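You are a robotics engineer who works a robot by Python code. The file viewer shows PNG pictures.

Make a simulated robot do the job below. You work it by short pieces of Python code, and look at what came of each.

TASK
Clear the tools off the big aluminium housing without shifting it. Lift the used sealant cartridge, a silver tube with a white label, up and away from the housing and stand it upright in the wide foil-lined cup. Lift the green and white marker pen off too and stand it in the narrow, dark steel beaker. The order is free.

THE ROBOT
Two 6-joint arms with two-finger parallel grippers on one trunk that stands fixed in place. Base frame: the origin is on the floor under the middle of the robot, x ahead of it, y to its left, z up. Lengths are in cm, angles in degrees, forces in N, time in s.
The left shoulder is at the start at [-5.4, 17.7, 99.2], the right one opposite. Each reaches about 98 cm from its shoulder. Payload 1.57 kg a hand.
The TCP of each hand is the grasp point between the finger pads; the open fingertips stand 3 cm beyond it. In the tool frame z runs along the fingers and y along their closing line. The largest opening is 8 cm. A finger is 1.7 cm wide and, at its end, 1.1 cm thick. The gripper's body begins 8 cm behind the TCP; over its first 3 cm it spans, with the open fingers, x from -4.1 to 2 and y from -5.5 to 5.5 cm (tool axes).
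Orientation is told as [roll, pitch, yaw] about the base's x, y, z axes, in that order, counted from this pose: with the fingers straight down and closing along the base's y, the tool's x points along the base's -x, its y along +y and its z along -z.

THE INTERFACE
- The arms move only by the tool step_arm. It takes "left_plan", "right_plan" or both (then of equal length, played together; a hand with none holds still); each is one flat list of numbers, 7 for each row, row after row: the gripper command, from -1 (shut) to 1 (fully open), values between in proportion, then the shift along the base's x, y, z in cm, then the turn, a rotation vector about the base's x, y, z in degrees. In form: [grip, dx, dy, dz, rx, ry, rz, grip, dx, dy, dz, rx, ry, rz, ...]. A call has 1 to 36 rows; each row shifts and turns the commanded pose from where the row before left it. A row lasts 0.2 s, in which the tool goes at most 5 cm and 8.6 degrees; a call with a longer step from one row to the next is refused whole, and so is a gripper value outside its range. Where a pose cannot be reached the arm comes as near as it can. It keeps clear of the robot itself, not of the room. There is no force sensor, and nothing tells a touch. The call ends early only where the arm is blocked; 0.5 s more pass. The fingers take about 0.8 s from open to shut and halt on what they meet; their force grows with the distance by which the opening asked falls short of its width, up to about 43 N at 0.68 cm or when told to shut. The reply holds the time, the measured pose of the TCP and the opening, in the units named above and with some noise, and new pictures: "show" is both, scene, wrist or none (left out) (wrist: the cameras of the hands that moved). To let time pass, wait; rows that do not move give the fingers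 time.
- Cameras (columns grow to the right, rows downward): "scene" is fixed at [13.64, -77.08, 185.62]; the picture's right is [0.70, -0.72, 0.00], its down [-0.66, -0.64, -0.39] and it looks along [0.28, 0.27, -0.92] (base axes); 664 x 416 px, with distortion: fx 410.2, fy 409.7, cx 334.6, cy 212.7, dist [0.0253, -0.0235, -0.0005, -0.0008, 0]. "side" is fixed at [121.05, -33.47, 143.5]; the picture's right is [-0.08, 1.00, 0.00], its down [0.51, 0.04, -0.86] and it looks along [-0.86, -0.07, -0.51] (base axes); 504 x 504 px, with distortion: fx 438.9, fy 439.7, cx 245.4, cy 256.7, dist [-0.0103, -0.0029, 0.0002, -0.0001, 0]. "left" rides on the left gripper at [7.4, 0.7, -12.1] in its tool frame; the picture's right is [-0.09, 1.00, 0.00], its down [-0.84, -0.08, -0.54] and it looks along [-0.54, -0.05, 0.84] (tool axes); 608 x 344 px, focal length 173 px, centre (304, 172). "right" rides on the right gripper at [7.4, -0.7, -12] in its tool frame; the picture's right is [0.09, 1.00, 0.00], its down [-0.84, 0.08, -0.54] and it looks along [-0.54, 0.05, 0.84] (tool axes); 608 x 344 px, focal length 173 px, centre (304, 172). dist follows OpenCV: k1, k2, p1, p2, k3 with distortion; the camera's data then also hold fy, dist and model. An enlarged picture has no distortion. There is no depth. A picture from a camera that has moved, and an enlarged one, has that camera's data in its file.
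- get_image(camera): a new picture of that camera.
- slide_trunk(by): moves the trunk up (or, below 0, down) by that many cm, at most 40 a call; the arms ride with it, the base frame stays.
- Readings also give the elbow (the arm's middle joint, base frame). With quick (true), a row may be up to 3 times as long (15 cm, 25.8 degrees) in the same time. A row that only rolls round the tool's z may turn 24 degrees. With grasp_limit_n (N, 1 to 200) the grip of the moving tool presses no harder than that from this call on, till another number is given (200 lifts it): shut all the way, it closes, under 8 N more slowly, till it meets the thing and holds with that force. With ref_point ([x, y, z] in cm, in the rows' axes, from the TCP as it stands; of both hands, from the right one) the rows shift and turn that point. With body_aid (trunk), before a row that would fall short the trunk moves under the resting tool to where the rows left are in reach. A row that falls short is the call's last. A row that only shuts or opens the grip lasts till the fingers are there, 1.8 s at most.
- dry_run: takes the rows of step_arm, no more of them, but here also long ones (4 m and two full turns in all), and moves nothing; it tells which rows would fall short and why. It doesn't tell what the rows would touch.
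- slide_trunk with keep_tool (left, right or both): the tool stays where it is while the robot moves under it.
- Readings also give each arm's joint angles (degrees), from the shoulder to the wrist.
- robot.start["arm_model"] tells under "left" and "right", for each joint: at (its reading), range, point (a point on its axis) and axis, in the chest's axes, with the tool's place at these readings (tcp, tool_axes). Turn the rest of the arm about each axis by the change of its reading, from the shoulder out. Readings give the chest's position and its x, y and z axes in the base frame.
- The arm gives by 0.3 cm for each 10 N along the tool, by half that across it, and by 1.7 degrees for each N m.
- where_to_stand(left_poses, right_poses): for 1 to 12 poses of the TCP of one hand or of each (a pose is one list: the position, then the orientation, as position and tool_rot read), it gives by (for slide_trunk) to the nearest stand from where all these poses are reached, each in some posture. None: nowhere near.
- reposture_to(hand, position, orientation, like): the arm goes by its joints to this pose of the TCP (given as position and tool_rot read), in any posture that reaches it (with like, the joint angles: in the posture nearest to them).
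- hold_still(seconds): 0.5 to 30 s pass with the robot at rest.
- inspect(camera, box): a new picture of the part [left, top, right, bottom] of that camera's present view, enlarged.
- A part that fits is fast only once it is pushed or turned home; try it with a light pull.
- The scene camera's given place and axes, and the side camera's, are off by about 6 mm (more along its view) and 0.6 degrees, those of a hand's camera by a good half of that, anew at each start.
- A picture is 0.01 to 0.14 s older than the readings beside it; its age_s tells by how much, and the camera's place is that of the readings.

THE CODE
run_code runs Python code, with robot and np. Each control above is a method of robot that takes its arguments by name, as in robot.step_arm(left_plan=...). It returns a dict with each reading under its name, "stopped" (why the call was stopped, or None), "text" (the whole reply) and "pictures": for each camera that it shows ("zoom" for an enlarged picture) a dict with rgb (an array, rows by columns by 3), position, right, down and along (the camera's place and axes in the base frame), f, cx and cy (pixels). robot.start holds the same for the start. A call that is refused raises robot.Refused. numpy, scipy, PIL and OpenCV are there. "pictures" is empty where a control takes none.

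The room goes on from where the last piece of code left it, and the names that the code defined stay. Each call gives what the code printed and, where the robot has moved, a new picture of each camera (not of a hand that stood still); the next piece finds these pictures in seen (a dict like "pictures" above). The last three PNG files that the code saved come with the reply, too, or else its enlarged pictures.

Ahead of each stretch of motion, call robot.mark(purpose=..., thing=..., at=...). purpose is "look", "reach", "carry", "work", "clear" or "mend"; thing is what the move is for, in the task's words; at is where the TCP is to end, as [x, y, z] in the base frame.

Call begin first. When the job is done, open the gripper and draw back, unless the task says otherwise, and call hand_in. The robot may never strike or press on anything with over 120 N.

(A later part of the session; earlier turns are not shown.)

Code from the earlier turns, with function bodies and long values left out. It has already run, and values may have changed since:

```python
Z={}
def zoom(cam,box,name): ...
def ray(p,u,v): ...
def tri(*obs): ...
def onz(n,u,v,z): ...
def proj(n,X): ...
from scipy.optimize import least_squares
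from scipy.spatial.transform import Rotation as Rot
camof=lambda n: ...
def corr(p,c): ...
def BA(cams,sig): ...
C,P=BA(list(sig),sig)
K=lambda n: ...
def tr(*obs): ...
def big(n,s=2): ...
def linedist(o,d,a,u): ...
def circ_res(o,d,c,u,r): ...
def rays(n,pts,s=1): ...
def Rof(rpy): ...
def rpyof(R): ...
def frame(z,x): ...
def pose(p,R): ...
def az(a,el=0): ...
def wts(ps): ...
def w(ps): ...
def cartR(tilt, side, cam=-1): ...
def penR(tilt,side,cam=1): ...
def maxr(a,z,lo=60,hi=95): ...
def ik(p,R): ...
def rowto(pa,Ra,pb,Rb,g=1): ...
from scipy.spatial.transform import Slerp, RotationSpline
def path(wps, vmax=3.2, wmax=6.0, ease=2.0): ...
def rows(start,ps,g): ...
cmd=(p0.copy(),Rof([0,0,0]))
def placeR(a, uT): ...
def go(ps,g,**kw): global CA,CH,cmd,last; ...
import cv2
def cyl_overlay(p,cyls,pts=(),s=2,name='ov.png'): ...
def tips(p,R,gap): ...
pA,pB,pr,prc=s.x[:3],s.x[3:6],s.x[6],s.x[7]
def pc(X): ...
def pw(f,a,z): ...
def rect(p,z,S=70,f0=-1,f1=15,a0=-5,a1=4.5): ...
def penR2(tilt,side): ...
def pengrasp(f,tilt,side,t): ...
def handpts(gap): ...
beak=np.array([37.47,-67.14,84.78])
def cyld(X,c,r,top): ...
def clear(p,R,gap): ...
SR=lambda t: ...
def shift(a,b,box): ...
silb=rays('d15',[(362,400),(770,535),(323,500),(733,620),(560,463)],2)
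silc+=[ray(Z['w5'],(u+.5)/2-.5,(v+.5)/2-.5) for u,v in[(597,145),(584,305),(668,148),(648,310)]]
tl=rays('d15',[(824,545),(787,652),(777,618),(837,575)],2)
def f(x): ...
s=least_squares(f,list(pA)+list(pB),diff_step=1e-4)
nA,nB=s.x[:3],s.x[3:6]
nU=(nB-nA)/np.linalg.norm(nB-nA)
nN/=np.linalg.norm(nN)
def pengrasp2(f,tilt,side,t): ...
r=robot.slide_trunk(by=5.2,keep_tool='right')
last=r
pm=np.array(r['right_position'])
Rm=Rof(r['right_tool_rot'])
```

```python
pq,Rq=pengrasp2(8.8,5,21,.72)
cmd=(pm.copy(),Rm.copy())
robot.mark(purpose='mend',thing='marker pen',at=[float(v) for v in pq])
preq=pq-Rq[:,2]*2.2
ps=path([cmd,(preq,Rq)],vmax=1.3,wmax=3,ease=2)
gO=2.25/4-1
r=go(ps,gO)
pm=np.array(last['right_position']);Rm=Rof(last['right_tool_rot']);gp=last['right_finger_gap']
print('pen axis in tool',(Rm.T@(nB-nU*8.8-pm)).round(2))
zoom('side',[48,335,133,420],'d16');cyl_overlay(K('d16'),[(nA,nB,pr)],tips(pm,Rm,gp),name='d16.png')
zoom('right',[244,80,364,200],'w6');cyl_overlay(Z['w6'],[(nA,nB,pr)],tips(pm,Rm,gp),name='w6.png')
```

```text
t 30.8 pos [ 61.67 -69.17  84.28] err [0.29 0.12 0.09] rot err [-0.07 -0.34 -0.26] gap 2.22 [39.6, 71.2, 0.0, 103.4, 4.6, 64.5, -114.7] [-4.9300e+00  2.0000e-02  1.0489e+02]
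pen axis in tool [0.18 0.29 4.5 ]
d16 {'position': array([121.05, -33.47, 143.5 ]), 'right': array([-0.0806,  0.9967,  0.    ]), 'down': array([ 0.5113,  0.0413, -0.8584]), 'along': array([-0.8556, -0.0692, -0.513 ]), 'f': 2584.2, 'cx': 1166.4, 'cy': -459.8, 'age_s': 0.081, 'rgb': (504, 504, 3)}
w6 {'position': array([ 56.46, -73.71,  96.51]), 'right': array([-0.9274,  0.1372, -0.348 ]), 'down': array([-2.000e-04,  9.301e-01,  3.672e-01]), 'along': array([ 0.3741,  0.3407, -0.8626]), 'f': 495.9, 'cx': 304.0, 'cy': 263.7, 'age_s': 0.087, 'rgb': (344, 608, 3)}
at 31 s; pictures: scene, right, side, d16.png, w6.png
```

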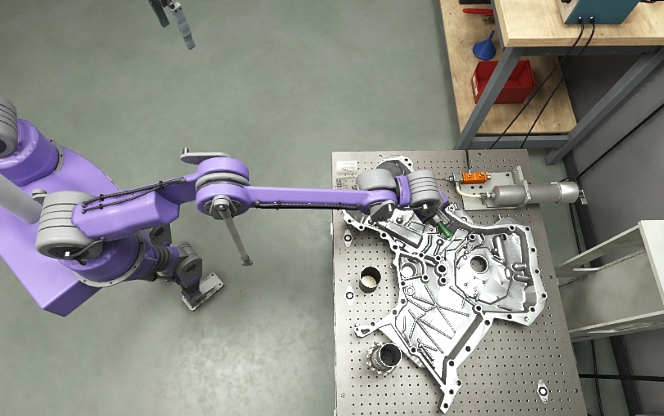

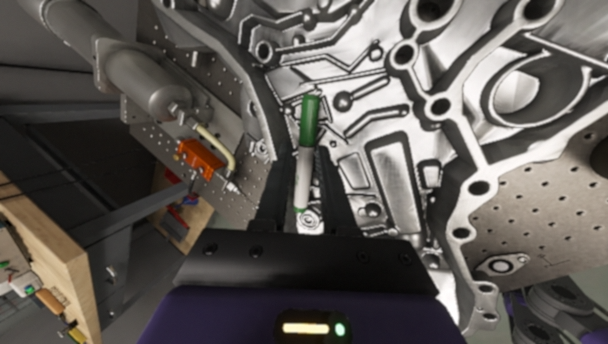

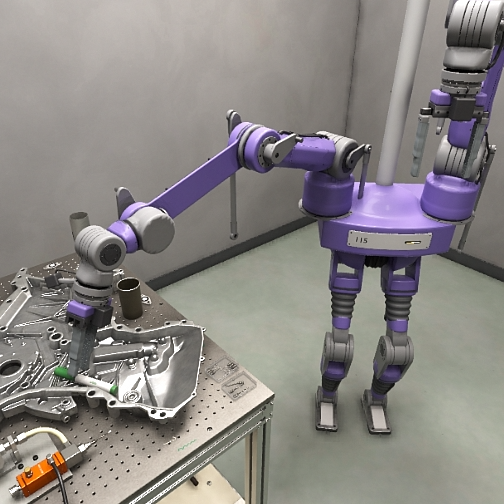

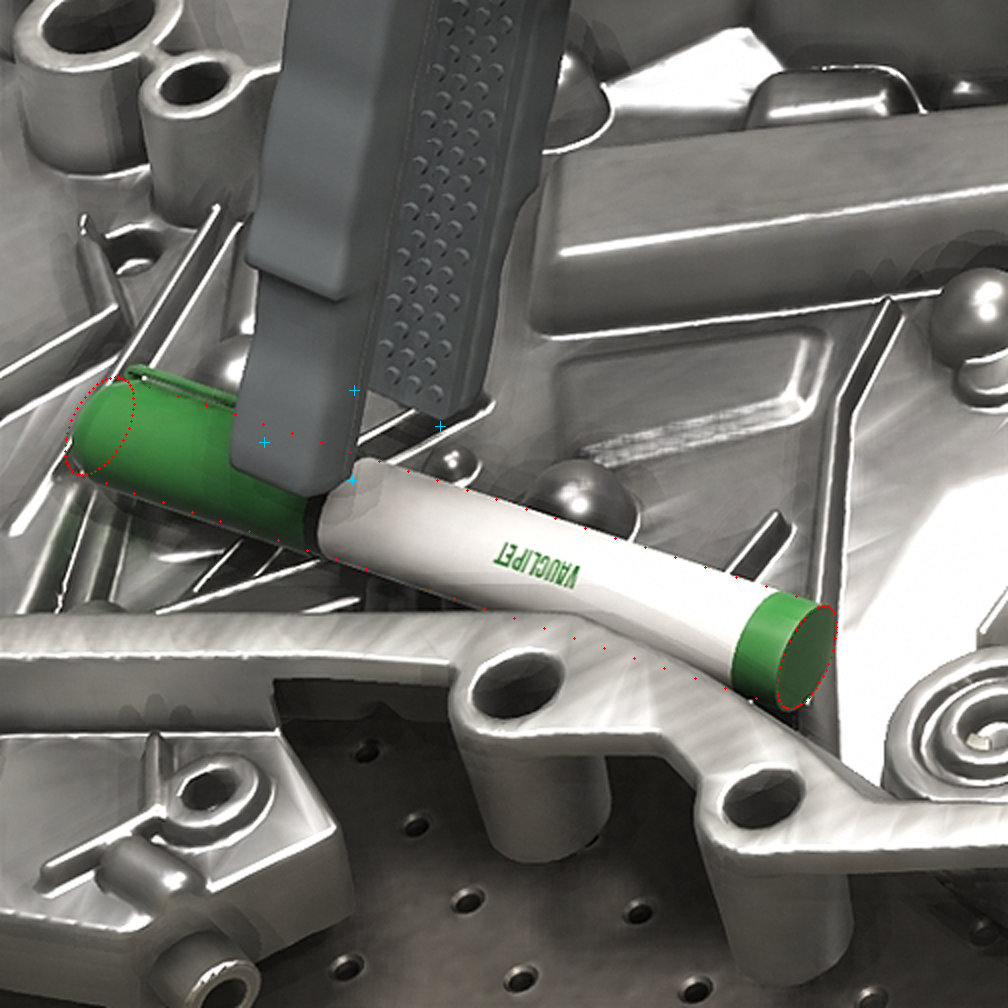

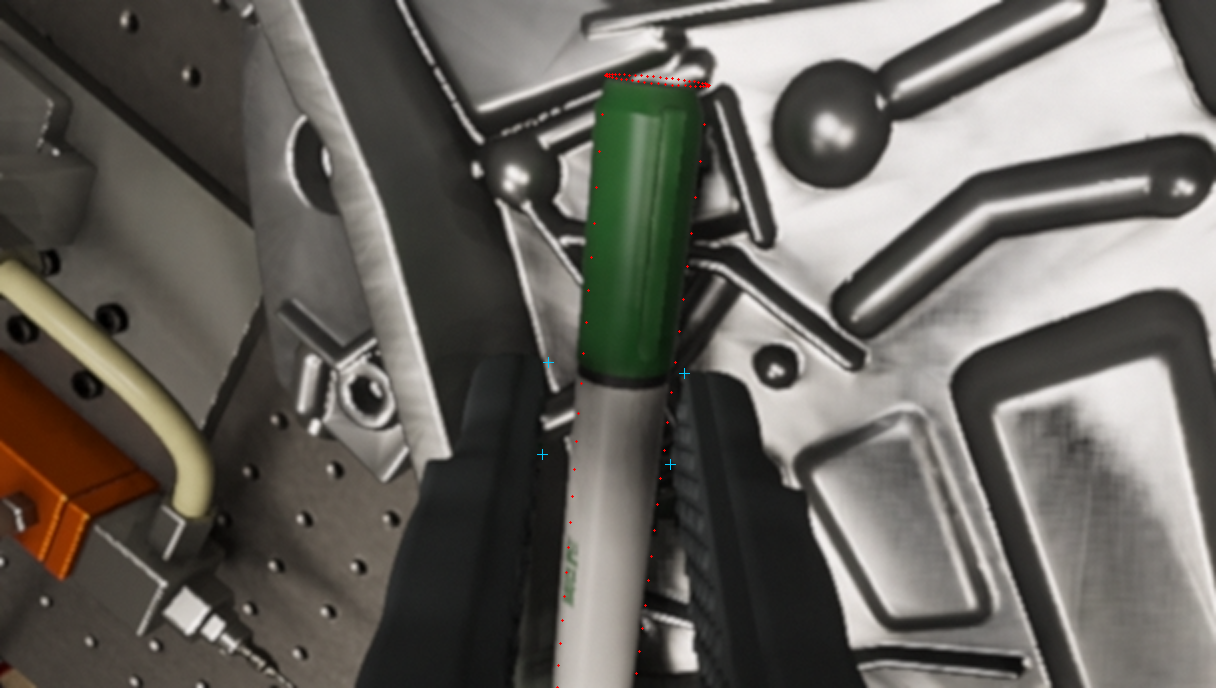

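```python
cmd=(pm.copy(),cmd[1])
ps=[(pq-Rq[:,2]*k,Rq) for k in (2.0,1.5,0.9,0.4,0.12,0)]
r=go(ps,gO)
pm=np.array(last['right_position']);Rm=Rof(last['right_tool_rot']);gp=last['right_finger_gap']
print('pen axis in tool',(Rm.T@(nB-nU*8.8-pm)).round(2))
zoom('side',[48,335,133,420],'d17');cyl_overlay(K('d17'),[(nA,nB,pr)],tips(pm,Rm,gp),name='d17.png')
zoom('right',[244,80,364,200],'w7');cyl_overlay(Z['w7'],[(nA,nB,pr)],tips(pm,Rm,gp),name='w7.png')
```

```text
t 32.2 pos [ 61.88 -69.69  82.23] err [-0.19  0.07  0.08] rot err [-0.01 -0.15 -0.18] gap 2.22 [39.7, 75.1, 0.0, 102.9, 4.7, 64.6, -114.9] [-4.9600e+00  5.0000e-02  1.0489e+02]
pen axis in tool [ 0.   -0.15  2.43]
d17 {'position': array([121.05, -33.47, 143.5 ]), 'right': array([-0.0806,  0.9967,  0.    ]), 'down': array([ 0.5113,  0.0413, -0.8584]), 'along': array([-0.8556, -0.0692, -0.513 ]), 'f': 2584.2, 'cx': 1166.4, 'cy': -459.8, 'age_s': 0.082, 'rgb': (504, 504, 3)}
w7 {'position': array([ 56.78, -74.3 ,  94.45]), 'right': array([-0.9274,  0.1368, -0.3482]), 'down': array([-6.000e-04,  9.302e-01,  3.671e-01]), 'along': array([ 0.3741,  0.3407, -0.8625]), 'f': 495.9, 'cx': 304.0, 'cy': 263.7, 'age_s': 0.088, 'rgb': (344, 608, 3)}
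at 32 s; pictures: scene, right, side, d17.png, w7.png
```

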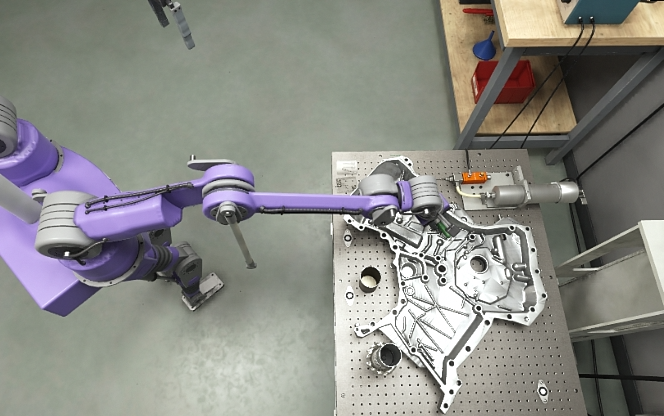

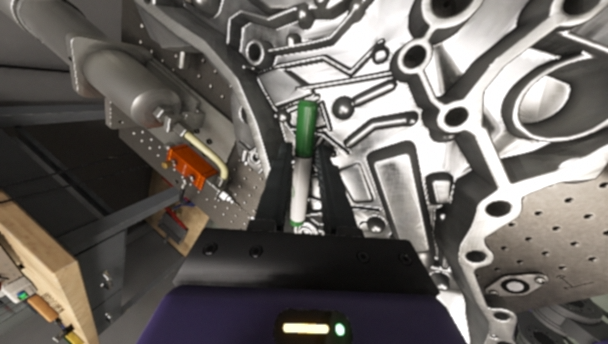

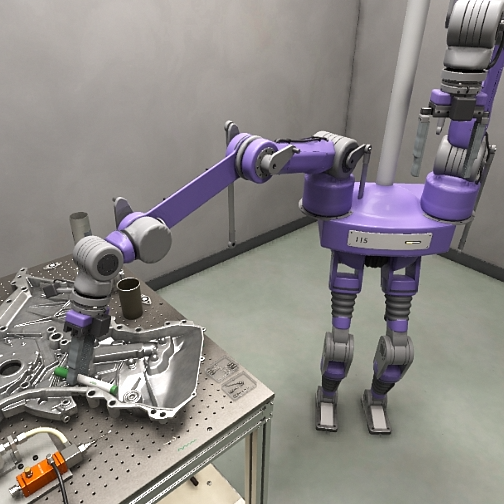

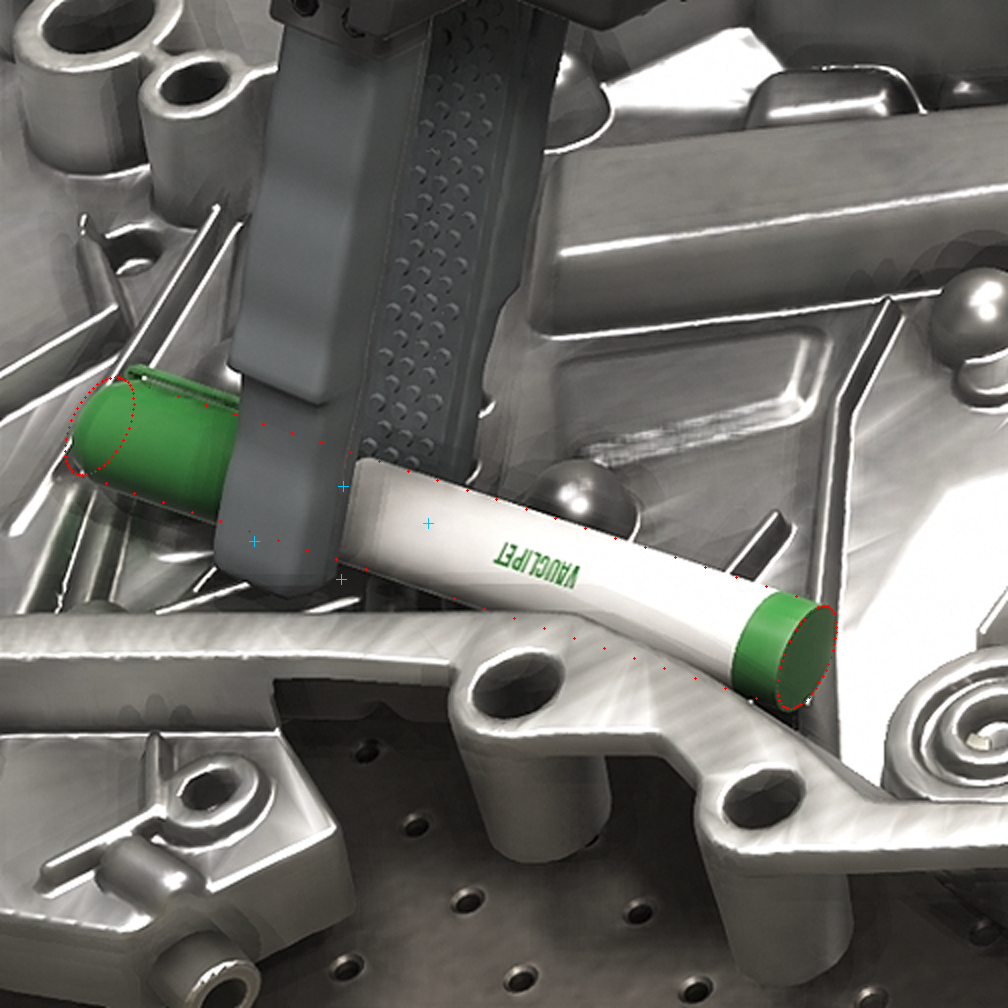

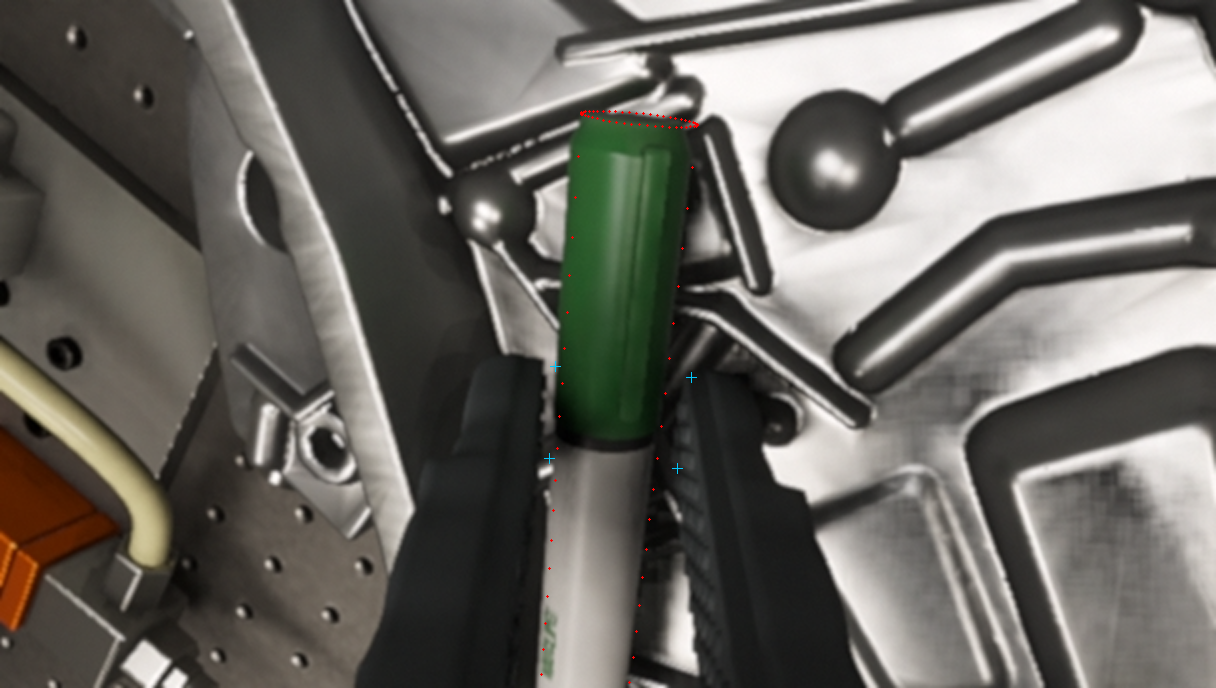

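```python
r=go([cmd]*4,-1,grasp_limit_n=20)
pm=np.array(last['right_position']);Rm=Rof(last['right_tool_rot']);gp=last['right_finger_gap']
print('pen axis in tool',(Rm.T@(nB-nU*8.8-pm)).round(2))
zoom('side',[48,335,133,420],'d18');cyl_overlay(K('d18'),[(nA,nB,pr)],tips(pm,Rm,gp),name='d18.png')
zoom('right',[244,80,364,200],'w8');cyl_overlay(Z['w8'],[(nA,nB,pr)],tips(pm,Rm,gp),name='w8.png')
```

```text
t 33.6 pos [ 61.81 -69.7   82.23] err [-0.26  0.06  0.08] rot err [ 0.01  0.26 -0.23] gap 1.67 [39.7, 75.5, 0.0, 102.3, 4.5, 65.0, -114.8] [-4.9400e+00  1.0000e-02  1.0485e+02]
pen axis in tool [-0.03 -0.23  2.44]
d18 {'position': array([121.05, -33.47, 143.5 ]), 'right': array([-0.0806,  0.9967,  0.    ]), 'down': array([ 0.5113,  0.0413, -0.8584]), 'along': array([-0.8556, -0.0692, -0.513 ]), 'f': 2584.2, 'cx': 1166.4, 'cy': -459.8, 'age_s': 0.083, 'rgb': (504, 504, 3)}
w8 {'position': array([ 56.77, -74.27,  94.61]), 'right': array([-0.9305,  0.1369, -0.3397]), 'down': array([0.0026, 0.9299, 0.3678]), 'along': array([ 0.3663,  0.3413, -0.8656]), 'f': 495.9, 'cx': 304.0, 'cy': 263.7, 'age_s': 0.09, 'rgb': (344, 608, 3)}
at 34 s; pictures: scene, right, side, d18.png, w8.png
```

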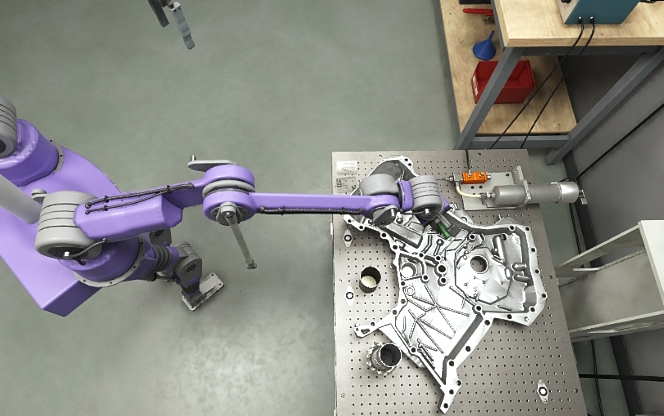

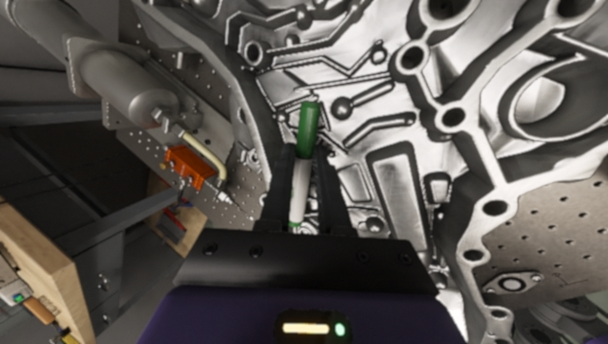

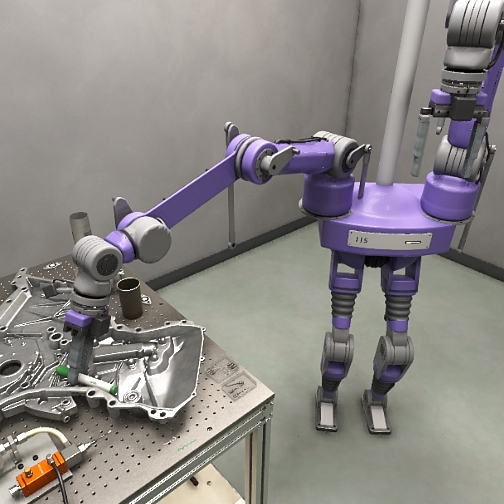

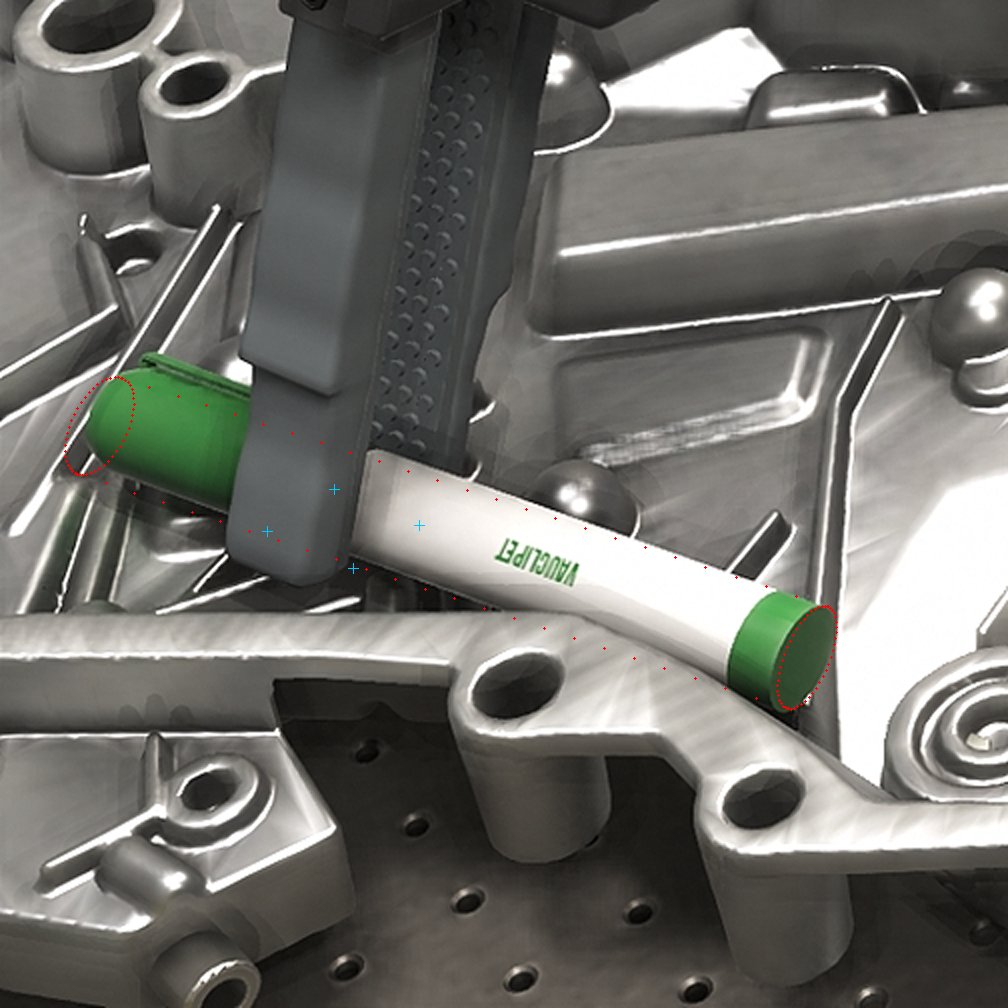

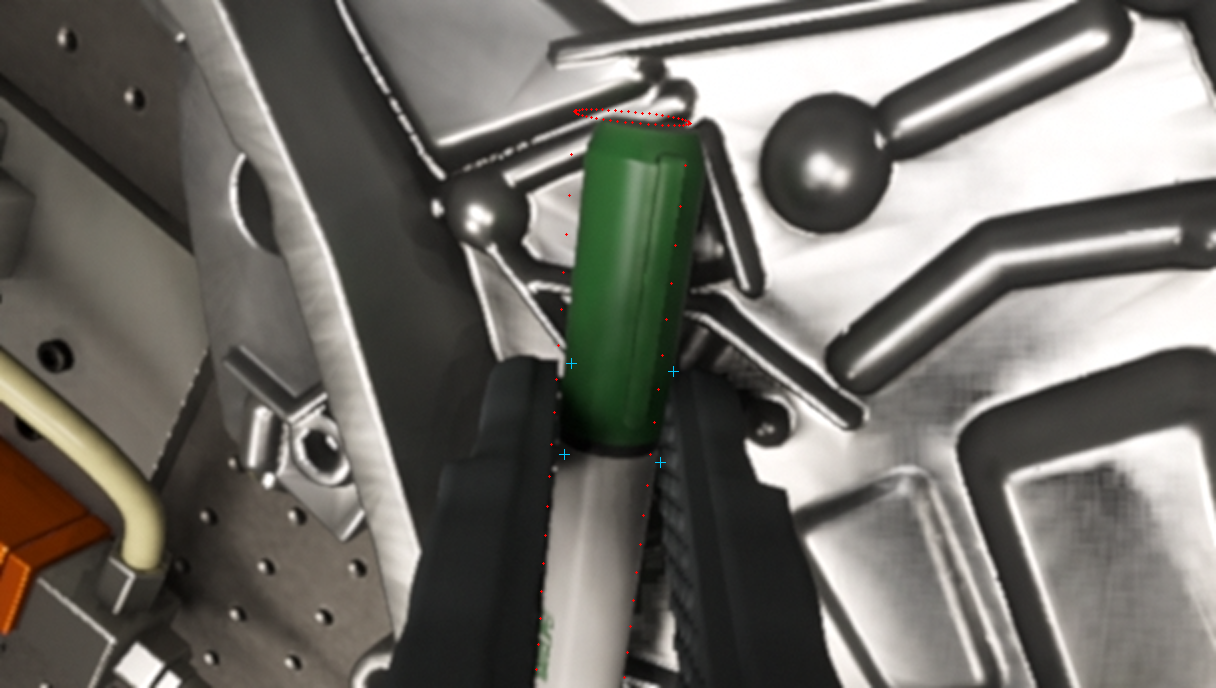

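```python
robot.mark(purpose='carry',thing='marker pen',at=[37.3,-65.0,86.0])
up=cmd[0]+np.array([-2.0,0.8,5.5])
ps=path([cmd,(up,Rq)],vmax=1.6,ease=2.5)
r=go(ps,-1)
pm=np.array(last['right_position']);Rm=Rof(last['right_tool_rot']);gp=last['right_finger_gap']
gT=np.array([0,0,2.45]);vT=Rq.T@(-nU)
tailT=gT-8.8*vT;capT=gT+(13.55-8.8)*vT
zoom('side',[40,305,135,400],'d19');cyl_overlay(K('d19'),[(pm+Rm@tailT,pm+Rm@capT,pr)],tips(pm,Rm,gp),name='d19.png')
zoom('right',[244,80,364,240],'w9');cyl_overlay(Z['w9'],[(pm+Rm@tailT,pm+Rm@capT,pr)],tips(pm,Rm,gp),name='w9.png')
```

```text
t 35.4 pos [ 60.02 -68.92  87.65] err [-0.05  0.04 -0.  ] rot err [ 0.05  0.04 -0.21] gap 1.66 [40.3, 64.9, 0.0, 103.8, 4.8, 64.8, -115.5] [-4.9700e+00 -1.0000e-02  1.0487e+02]
d19 {'position': array([121.05, -33.47, 143.5 ]), 'right': array([-0.0806,  0.9967,  0.    ]), 'down': array([ 0.5113,  0.0413, -0.8584]), 'along': array([-0.8556, -0.0692, -0.513 ]), 'f': 2312.5, 'cx': 1085.8, 'cy': -253.2, 'age_s': 0.085, 'rgb': (504, 504, 3)}
w9 {'position': array([ 54.95, -73.49,  99.9 ]), 'right': array([-0.9289,  0.1375, -0.3437]), 'down': array([0.0015, 0.9297, 0.3682]), 'along': array([ 0.3702,  0.3416, -0.8639]), 'f': 371.9, 'cx': 304.0, 'cy': 197.8, 'age_s': 0.091, 'rgb': (344, 608, 3)}
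at 35 s; pictures: scene, right, side, d19.png, w9.png
```

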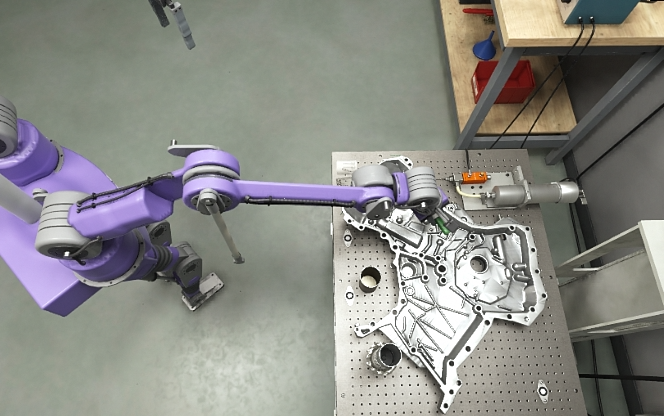

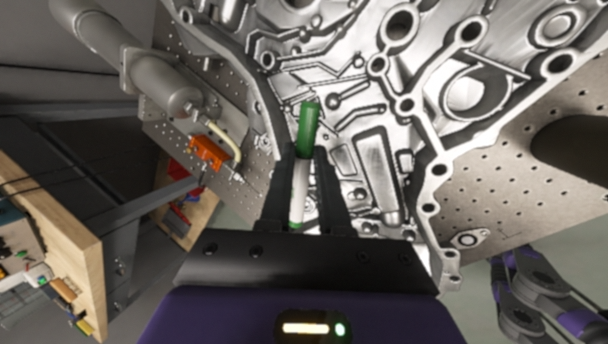

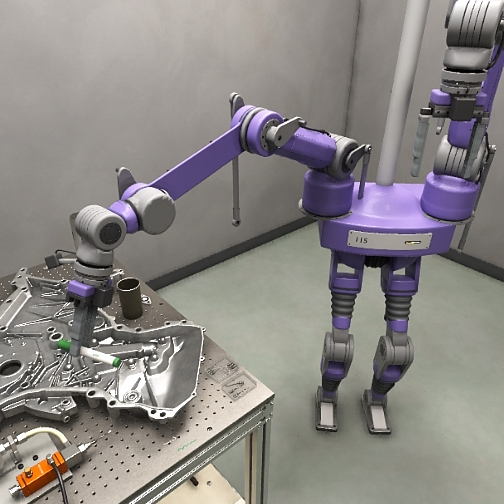

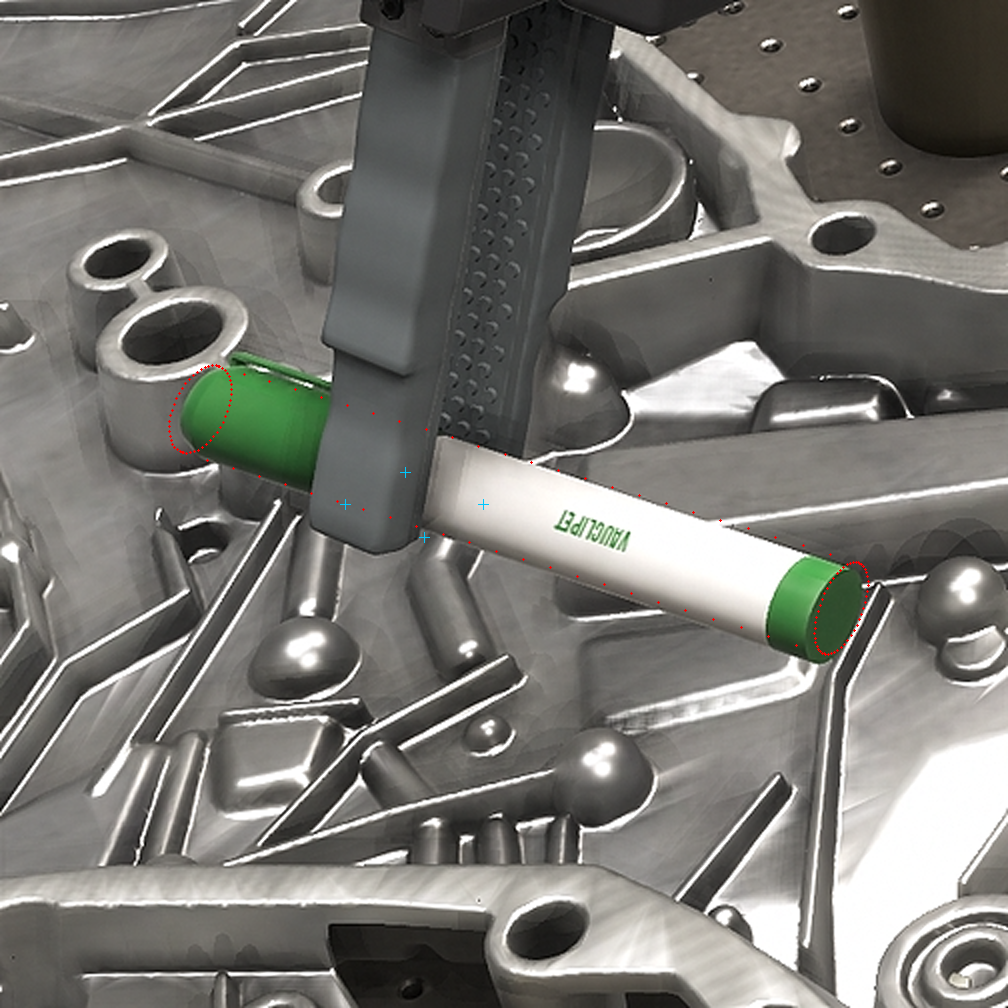

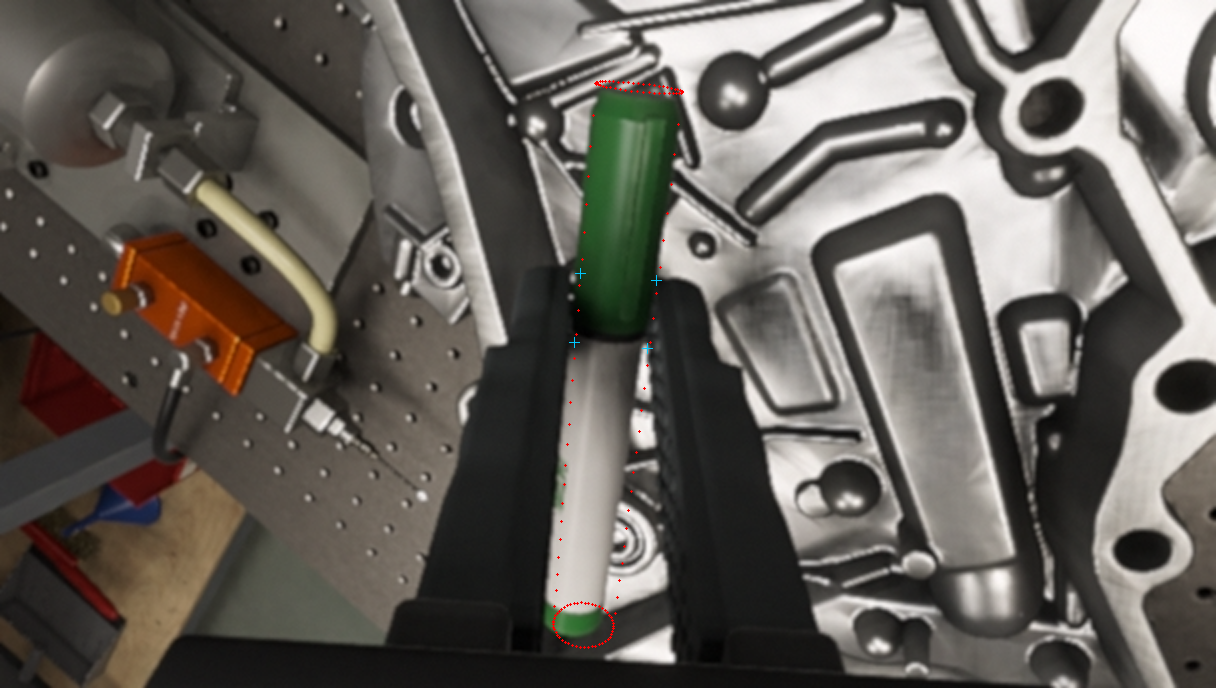

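```python
tailT=np.array([0,-.15,0])+gT-8.8*vT
vT2=(gT-tailT)/np.linalg.norm(gT-tailT)
def penplace(h,lean):
    R=placeR(h,vT2);R=Rot.from_rotvec(np.cross([0,0,1.],az(h))*np.radians(lean)).as_matrix()@R
    u=R@vT2
    zg=85.95;mid=np.array([beak[0],beak[1],80.8]);g=mid+u*(zg-80.8)/u[2]
    return g-R@gT,R
hp=np.array([[44.6,-52.4],[45.5,-55.9],[48,-61.8],[47,-47.7],[44.8,-50.5],[45,-68],[42,-73],[38.5,-76],[29.8,-74],[26,-72.5],[28,-72]])
def hclear(p,R,gap):
    X=p+handpts(gap)@R.T
    return min(cyld(X,c,0,81.3) for c in hp).round(1)
for h in(-80,-90,-95,-100,-105,-110):
  for lean in (5,10,15):
    p,R=penplace(h,lean);print(h,lean,p.round(1),ik(p,R),clear(p,R,3),hclear(p,R,3),'| back',ik(p-R[:,2]*2.5+[0,0,5],R)[0][2])
```

```text
-80 5 [ 37.1 -65.2  86. ] (array([ 35.3,  63.7, 172.8, -91. ,  44.7, -86.3]), np.float64(48.3)) cart 14.1 beak 0.3 table 5.8 hous 0.5 4.2 | back 171.2
-80 10 [ 37.2 -65.6  86.2] (array([ 35.9,  60. , 170.4, -83.8,  44. , -91.5]), np.float64(47.7)) cart 13.7 beak 0.2 table 6.7 hous 1.4 4.5 | back 167.9
-80 15 [ 37.3 -66.1  86.4] (array([ 36.7,  56.4, 167.6, -76.4,  43.5, -96.9]), np.float64(47.4)) cart 13.4 beak 0.2 table 7.6 hous 2.3 5.0 | back 164.1
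-90 5 [ 37.5 -65.1  86. ] (array([ 32.1,  64.2, 167.1, -90. ,  57.9, -87. ]), np.float64(51.2)) cart 14.4 beak 0.3 table 5.8 hous 0.5 2.5 | back 164.9
-90 10 [ 37.5 -65.6  86.2] (array([ 32.7,  60.7, 165. , -84.1,  57.1, -90.2]), np.float64(50.6)) cart 13.9 beak 0.2 table 6.7 hous 1.4 3.0 | back 162.0
-90 15 [ 37.5 -66.1  86.4] (array([ 33.6,  57.3, 162.5, -78. ,  56.3, -93.7]), np.float64(50.2)) cart 13.5 beak 0.2 table 7.6 hous 2.3 3.8 | back 158.7
-95 5 [ 37.6 -65.1  86. ] (array([ 30.9,  64.7, 163.9, -89.6,  64.1, -87.2]), np.float64(52.8)) cart 14.5 beak 0.3 table 5.5 hous 0.5 2.0 | back 161.5
-95 10 [ 37.6 -65.6  86.2] (array([ 31.5,  61.3, 162. , -84. ,  63.2, -89.7]), np.float64(52.2)) cart 14.1 beak 0.2 table 6.7 hous 1.4 2.5 | back 158.8
-95 15 [ 37.6 -66.1  86.4] (array([ 32.4,  58.1, 159.7, -78.3,  62.4, -92.4]), np.float64(51.8)) cart 13.6 beak 0.2 table 7.6 hous 2.3 3.3 | back 155.7
-100 5 [ 37.8 -65.2  86. ] (array([ 30. ,  65.5, 160.6, -89.3,  70. , -87.3]), np.float64(54.6)) cart 14.7 beak 0.3 table 5.1 hous 0.5 0.9 | back 158.0
-100 10 [ 37.7 -65.6  86.2] (array([ 30.6,  62.2, 158.8, -83.9,  69.1, -89.2]), np.float64(53.9)) cart 14.2 beak 0.2 table 6.6 hous 1.4 1.8 | back 155.5
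-100 15 [ 37.6 -66.1  86.4] (array([ 31.5,  59. , 156.7, -78.5,  68.2, -91.3]), np.float64(53.5)) cart 13.7 beak 0.2 table 7.6 hous 2.3 2.9 | back 152.7
-105 5 [ 38.  -65.2  86. ] (array([ 29.3,  66.4, 157.2, -88.9,  75.7, -87.4]), np.float64(56.4)) cart 14.9 beak 0.3 table 5.0 hous 0.5 0.7 | back 154.4
-105 10 [ 37.9 -65.7  86.2] (array([ 29.9,  63.2, 155.6, -83.8,  74.8, -88.7]), np.float64(55.7)) cart 14.4 beak 0.2 table 6.5 hous 1.4 1.7 | back 152.1
-105 15 [ 37.7 -66.1  86.4] (array([ 30.8,  60.1, 153.7, -78.5,  73.8, -90.3]), np.float64(55.2)) cart 13.9 beak 0.2 table 7.6 hous 2.3 2.9 | back 149.5
-110 5 [ 38.2 -65.3  86. ] (array([ 28.9,  67.6, 153.7, -88.6,  81.1, -87.4]), np.float64(58.3)) cart 15.1 beak 0.3 table 5.0 hous 0.5 1.2 | back 150.7
-110 10 [ 38.  -65.7  86.2] (array([ 29.5,  64.5, 152.2, -83.5,  80.2, -88.3]), np.float64(57.6)) cart 14.6 beak 0.2 table 6.5 hous 1.4 2.0 | back 148.6
-110 15 [ 37.8 -66.2  86.4] (array([ 30.3,  61.4, 150.5, -78.4,  79.2, -89.3]), np.float64(57.1)) cart 14.1 beak 0.2 table 7.6 hous 2.3 3.2 | back 146.2
at 35 s; pictures: none, as the robot has not moved
```

```python
pf,Rf=penplace(-90,12)
tailF=pf+Rf@tailT
hovp=np.array([beak[0],beak[1]+0.1,86.8])-Rf@tailT
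print(pf,tailF,hovp)
sl=Slerp([0,1],Rot.from_matrix([Rq,Rf]));SR=lambda t:sl(t).as_matrix()
wpsC=[cmd,(np.array([55.5,-67.5,93.5]),SR(.15)),(np.array([46,-65.8,99.]),SR(.62)),(hovp+[1,0,3.0],SR(.97)),(hovp,Rf)]
psC=path(wpsC,vmax=2.5,wmax=5.5,ease=3)
for p,R in psC:print(p.round(1),ik(p,R),clear(p,R,1.7),'tail',(p+R@tailT).round(1))
d=robot.dry_run(right_plan=rows(cmd,psC+[(pf,Rf)],-1))['text'];print(len(psC),d)
ok='every row' in d and min((p+R@tailT)[2] for p,R in psC)>84.9
print(ok)
if ok:
    robot.mark(purpose='carry',thing='marker pen',at=[float(v) for v in pf])
    r=go(psC,-1)
    pm=np.array(last['right_position']);Rm=Rof(last['right_tool_rot']);gp=last['right_finger_gap']
    cy=[(pm+Rm@tailT,pm+Rm@capT,pr),(beak,beak-[0,0,.01],2.55)]
    zoom('side',[85,205,205,325],'d20');cyl_overlay(K('d20'),cy,tips(pm,Rm,gp),name='d20.png')
    zoom('scene',[335,235,405,305],'s20');cyl_overlay(K('s20'),cy,tips(pm,Rm,gp),name='s20.png')
```

```text
[ 37.47       -65.80293202  86.24861079] [ 37.47       -66.40477764  77.34105073] [ 37.47       -66.43815438  95.70756006]
[ 59.8 -68.9  88. ] (array([  40.3,   64. ,  103.8,    4.5,   64.6, -115.7]), np.float64(72.1)) cart 25.2 beak 14.6 table 8.3 hous 3.0 tail [ 63.  -61.   85.3]
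[ 59.2 -68.6  89. ] (array([  40.1,   61.2,  104.9,    3. ,   64.1, -115.4]), np.float64(71.3)) cart 25.2 beak 14.8 table 9.3 hous 4.0 tail [ 62.3 -60.8  86.1]
[ 58.  -68.2  90.6] (array([  39.8,   57. ,  106.3,    0.2,   63.2, -114.8]), np.float64(70.0)) cart 25.0 beak 15.3 table 11.0 hous 5.7 tail [ 61.1 -60.5  87.3]
[ 56.5 -67.8  92.5] (array([  39.2,   52. ,  108. ,   -4. ,   62. , -113.8]), np.float64(68.3)) cart 25.0 beak 15.6 table 12.9 hous 7.6 tail [ 59.5 -60.3  88.7]
[ 54.8 -67.3  94.1] (array([  38.5,   47.3,  110.2,   -9.6,   60.6, -112.2]), np.float64(66.3)) cart 25.3 beak 14.6 table 14.5 hous 9.2 tail [ 57.6 -60.2  89.5]
[ 53.2 -66.9  95.4] (array([  37.5,   43.5,  112.3,  -15.8,   59.3, -110.2]), np.float64(64.5)) cart 25.4 beak 13.7 table 15.9 hous 10.6 tail [ 55.9 -60.3  90.2]
[ 51.8 -66.6  96.5] (array([  36.5,   40.5,  114.4,  -22.1,   58.4, -108.1]), np.float64(62.8)) cart 25.4 beak 13.2 table 17.1 hous 11.8 tail [ 54.3 -60.4  90.6]
[ 50.4 -66.3  97.5] (array([  35.6,   38. ,  116.6,  -28.5,   57.7, -105.9]), np.float64(61.1)) cart 24.4 beak 12.8 table 18.2 hous 12.9 tail [ 52.8 -60.7  91. ]
[ 49.1 -66.1  98.2] (array([  34.6,   36.1,  119.1,  -34.9,   57.3, -103.7]), np.float64(59.5)) cart 23.2 beak 12.6 table 19.1 hous 13.8 tail [ 51.2 -61.   91.2]
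[ 47.7 -65.9  98.7] (array([  33.8,   34.7,  121.9,  -41.2,   57.1, -101.6]), np.float64(57.8)) cart 22.0 beak 12.4 table 19.8 hous 14.5 tail [ 49.6 -61.5  91.2]
[ 46.3 -65.8  99. ] (array([ 33.2,  34. , 125.3, -47.5,  57. , -99.7]), np.float64(56.2)) cart 20.8 beak 12.2 table 20.2 hous 14.9 tail [ 48.  -62.1  91. ]
[ 44.9 -65.8  99. ] (array([ 32.9,  33.9, 129.1, -53.7,  56.9, -98.1]), np.float64(54.6)) cart 19.6 beak 12.0 table 20.5 hous 15.2 tail [ 46.2 -62.9  90.7]
[ 43.4 -66.   99. ] (array([ 32.7,  34.3, 133. , -59.8,  56.9, -96.6]), np.float64(53.1)) cart 18.3 beak 12.0 table 20.7 hous 15.4 tail [ 44.5 -63.7  90.4]
[ 42.  -66.1  98.9] (array([ 32.8,  35.2, 137. , -65.9,  56.7, -95.2]), np.float64(51.6)) cart 17.1 beak 12.2 table 21.0 hous 15.7 tail [ 42.8 -64.7  90.2]
[ 40.5 -66.3  98.9] (array([ 33. ,  36.4, 141.3, -71.9,  56.5, -93.9]), np.float64(50.3)) cart 15.9 beak 12.4 table 20.8 hous 15.6 tail [ 41.  -65.6  90. ]
[ 38.8 -66.4  98.8] (array([ 33.6,  38.1, 145.9, -77.9,  56. , -92.6]), np.float64(49.0)) cart 14.7 beak 12.6 table 20.1 hous 14.8 tail [ 39.  -66.5  89.8]
[ 37.8 -66.4  97.3] (array([ 34. ,  41.1, 150.3, -80.7,  55.8, -91.9]), np.float64(48.3)) cart 13.9 beak 11.3 table 18.2 hous 12.9 tail [ 37.9 -66.9  88.4]
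[ 37.6 -66.4  96.1] (array([ 34.1,  43.1, 152.5, -81.4,  55.7, -91.8]), np.float64(48.2)) cart 13.7 beak 10.1 table 16.9 hous 11.6 tail [ 37.6 -67.   87.2]
[ 37.5 -66.4  95.7] (array([ 34.1,  43.8, 153.2, -81.5,  55.7, -91.7]), np.float64(48.2)) cart 13.6 beak 9.7 table 16.5 hous 11.2 tail [ 37.5 -67.   86.8]
19 every row is in reach
True
t 39.7 pos [ 37.28 -66.41  95.68] err [-0.19  0.03 -0.03] rot err [-0.07  0.01 -0.26] gap 1.66 [34.1, 44.1, 0.0, 153.4, -81.6, 55.9, -91.7] [-4.9800e+00 -1.0000e-02  1.0487e+02]
d20 {'position': array([121.05, -33.47, 143.5 ]), 'right': array([-0.0806,  0.9967,  0.    ]), 'down': array([ 0.5113,  0.0413, -0.8584]), 'along': array([-0.8556, -0.0692, -0.513 ]), 'f': 1839.4, 'cx': 673.2, 'cy': 217.2, 'age_s': 0.072, 'rgb': (504, 504, 3)}
s20 {'position': array([ 13.64, -77.08, 185.62]), 'right': array([ 0.6984, -0.7157,  0.    ]), 'down': array([-0.6603, -0.6444, -0.3856]), 'along': array([ 0.276 ,  0.2693, -0.9227]), 'f': 2433.3, 'cx': 122.0, 'cy': -132.7, 'age_s': 0.079, 'rgb': (415, 664, 3)}
at 40 s; pictures: scene, right, side, d20.png, s20.png
```

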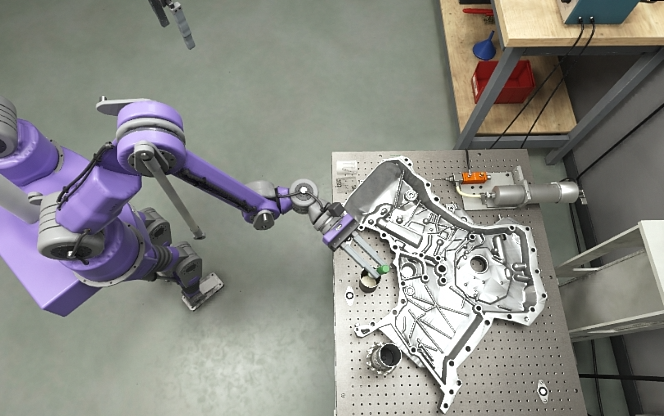

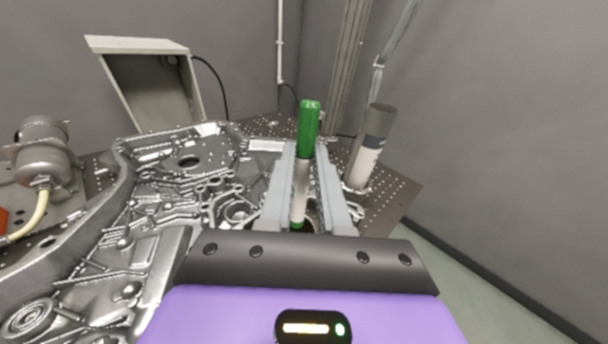

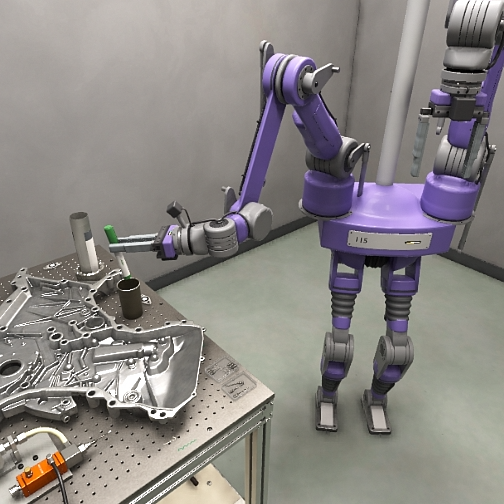

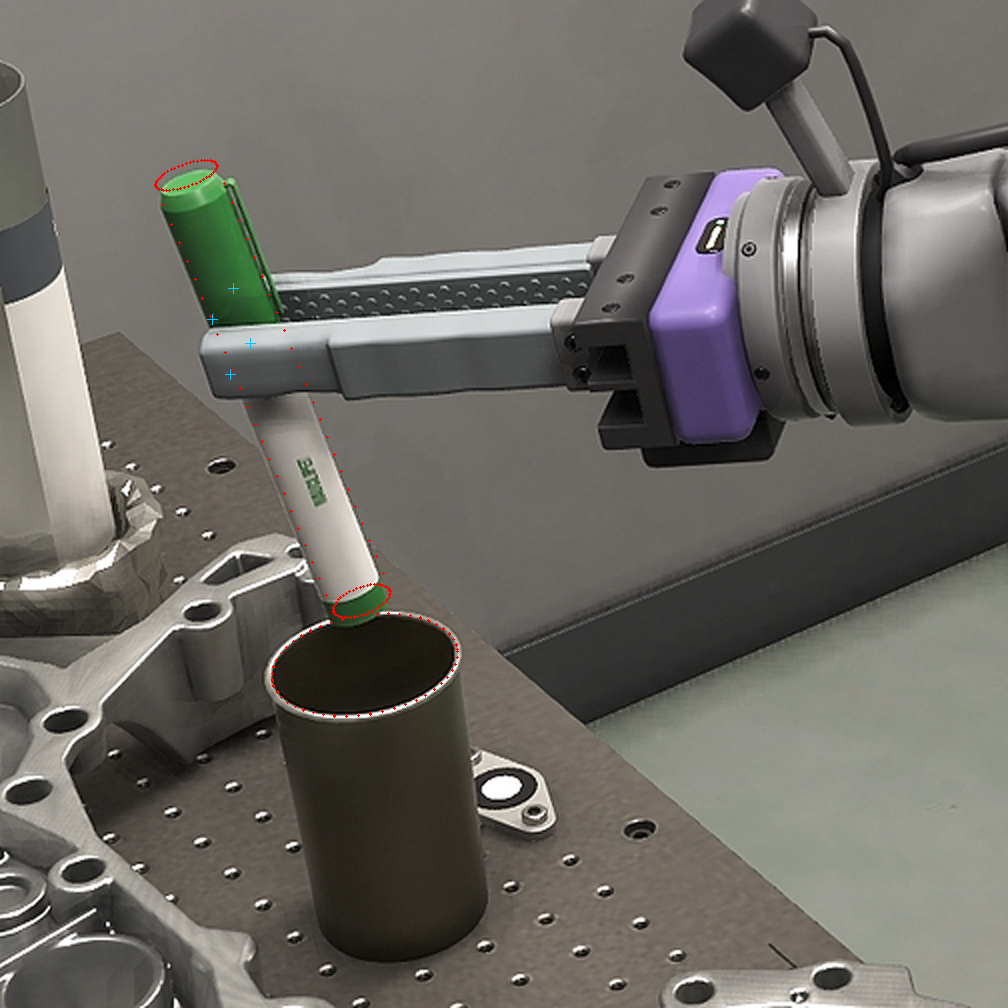

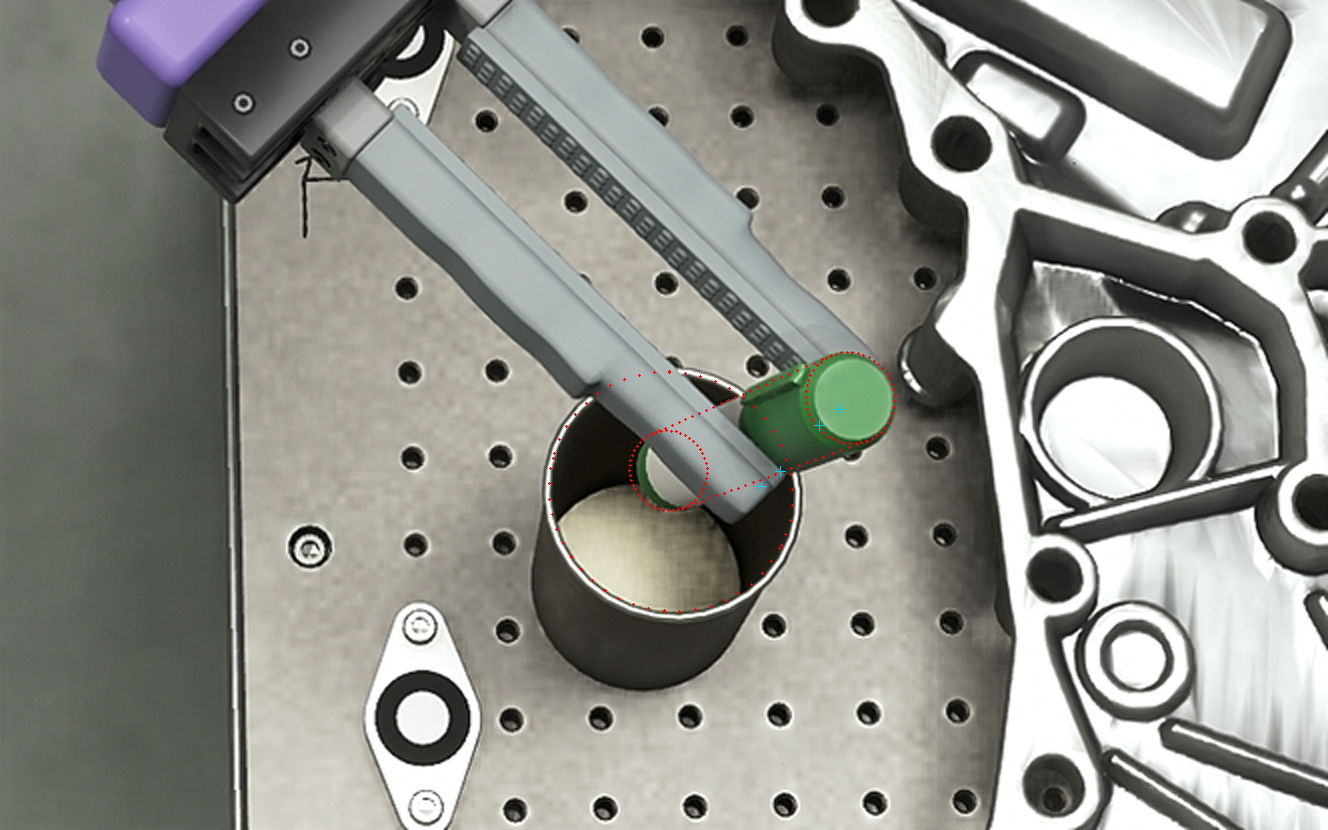

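```python
pf2=pf+[0.13,0.05,0]
ps=path([cmd,(pf2,Rf)],vmax=1.6,ease=2.5)
r=go(ps,-1)
pm=np.array(last['right_position']);Rm=Rof(last['right_tool_rot']);gp=last['right_finger_gap']
cy=[(pm+Rm@tailT,pm+Rm@capT,pr),(beak,beak-[0,0,.01],2.55)]
zoom('side',[95,235,215,355],'d21');cyl_overlay(K('d21'),cy,tips(pm,Rm,gp),name='d21.png')
zoom('scene',[335,235,405,305],'s21')
b1=pf2+[0,3.0,2.2];b2=pf2+[0,6,13]
psD=path([cmd,(b1,Rf),(b2,Rf)],vmax=2.4,ease=2.5)
for p,R in psD:print(p.round(1),ik(p,R),clear(p,R,5))
print(robot.dry_run(right_plan=rows(cmd,psD,0))['text'])
```

```text
t 41.8 pos [ 37.7  -65.69  86.16] err [ 0.1   0.06 -0.09] rot err [-0.07  0.01 -0.26] gap 1.66 [32.9, 59.7, 0.0, 163.9, -81.7, 57.0, -91.5] [-4.9700e+00 -1.0000e-02  1.0487e+02]
d21 {'position': array([121.05, -33.47, 143.5 ]), 'right': array([-0.0806,  0.9967,  0.    ]), 'down': array([ 0.5113,  0.0413, -0.8584]), 'along': array([-0.8556, -0.0692, -0.513 ]), 'f': 1839.4, 'cx': 631.4, 'cy': 91.5, 'age_s': 0.09, 'rgb': (504, 504, 3)}
s21 {'position': array([ 13.64, -77.08, 185.62]), 'right': array([ 0.6984, -0.7157,  0.    ]), 'down': array([-0.6603, -0.6444, -0.3856]), 'along': array([ 0.276 ,  0.2693, -0.9227]), 'f': 2433.3, 'cx': 122.0, 'cy': -132.7, 'age_s': 0.064, 'rgb': (415, 664, 3)}
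[ 37.6 -65.3  86.5] (array([ 32.5,  58.9, 164. , -81.7,  57.3, -91.5]), np.float64(50.2)) cart 13.7 beak 0.4 table 7.3 hous 2.0
[ 37.6 -64.2  87.2] (array([ 31.3,  57.4, 164.4, -81.8,  58.4, -91.3]), np.float64(49.3)) cart 14.7 beak 1.1 table 8.0 hous 2.7
[ 37.6 -62.6  88.8] (array([ 29.7,  54.3, 164.1, -81.9,  60. , -91. ]), np.float64(48.0)) cart 16.1 beak 2.7 table 9.6 hous 4.3
[ 37.6 -61.5  90.8] (array([ 28.6,  50.5, 162.7, -82. ,  61.1, -90.8]), np.float64(46.9)) cart 17.1 beak 4.9 table 11.6 hous 6.3
[ 37.6 -60.7  92.9] (array([ 27.8,  46.5, 160.7, -82.1,  61.9, -90.7]), np.float64(45.9)) cart 17.8 beak 7.1 table 13.7 hous 8.5
[ 37.6 -60.1  95.1] (array([ 27.3,  42.4, 158.1, -82.1,  62.4, -90.6]), np.float64(45.2)) cart 18.3 beak 9.3 table 16.0 hous 10.7
[ 37.6 -59.8  97.4] (array([ 27. ,  38.3, 155. , -82.1,  62.7, -90.6]), np.float64(44.7)) cart 18.6 beak 11.6 table 18.2 hous 13.0
[ 37.6 -59.8  98.8] (array([ 27. ,  36. , 152.9, -82.1,  62.7, -90.6]), np.float64(44.6)) cart 18.9 beak 13.0 table 19.6 hous 14.3
[ 37.6 -59.8  99.2] (array([ 27. ,  35.2, 152.2, -82.1,  62.7, -90.6]), np.float64(44.5)) cart 18.9 beak 13.4 table 20.1 hous 14.8
every row is in reach
at 42 s; pictures: scene, right, side, d21.png, s21.png
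```

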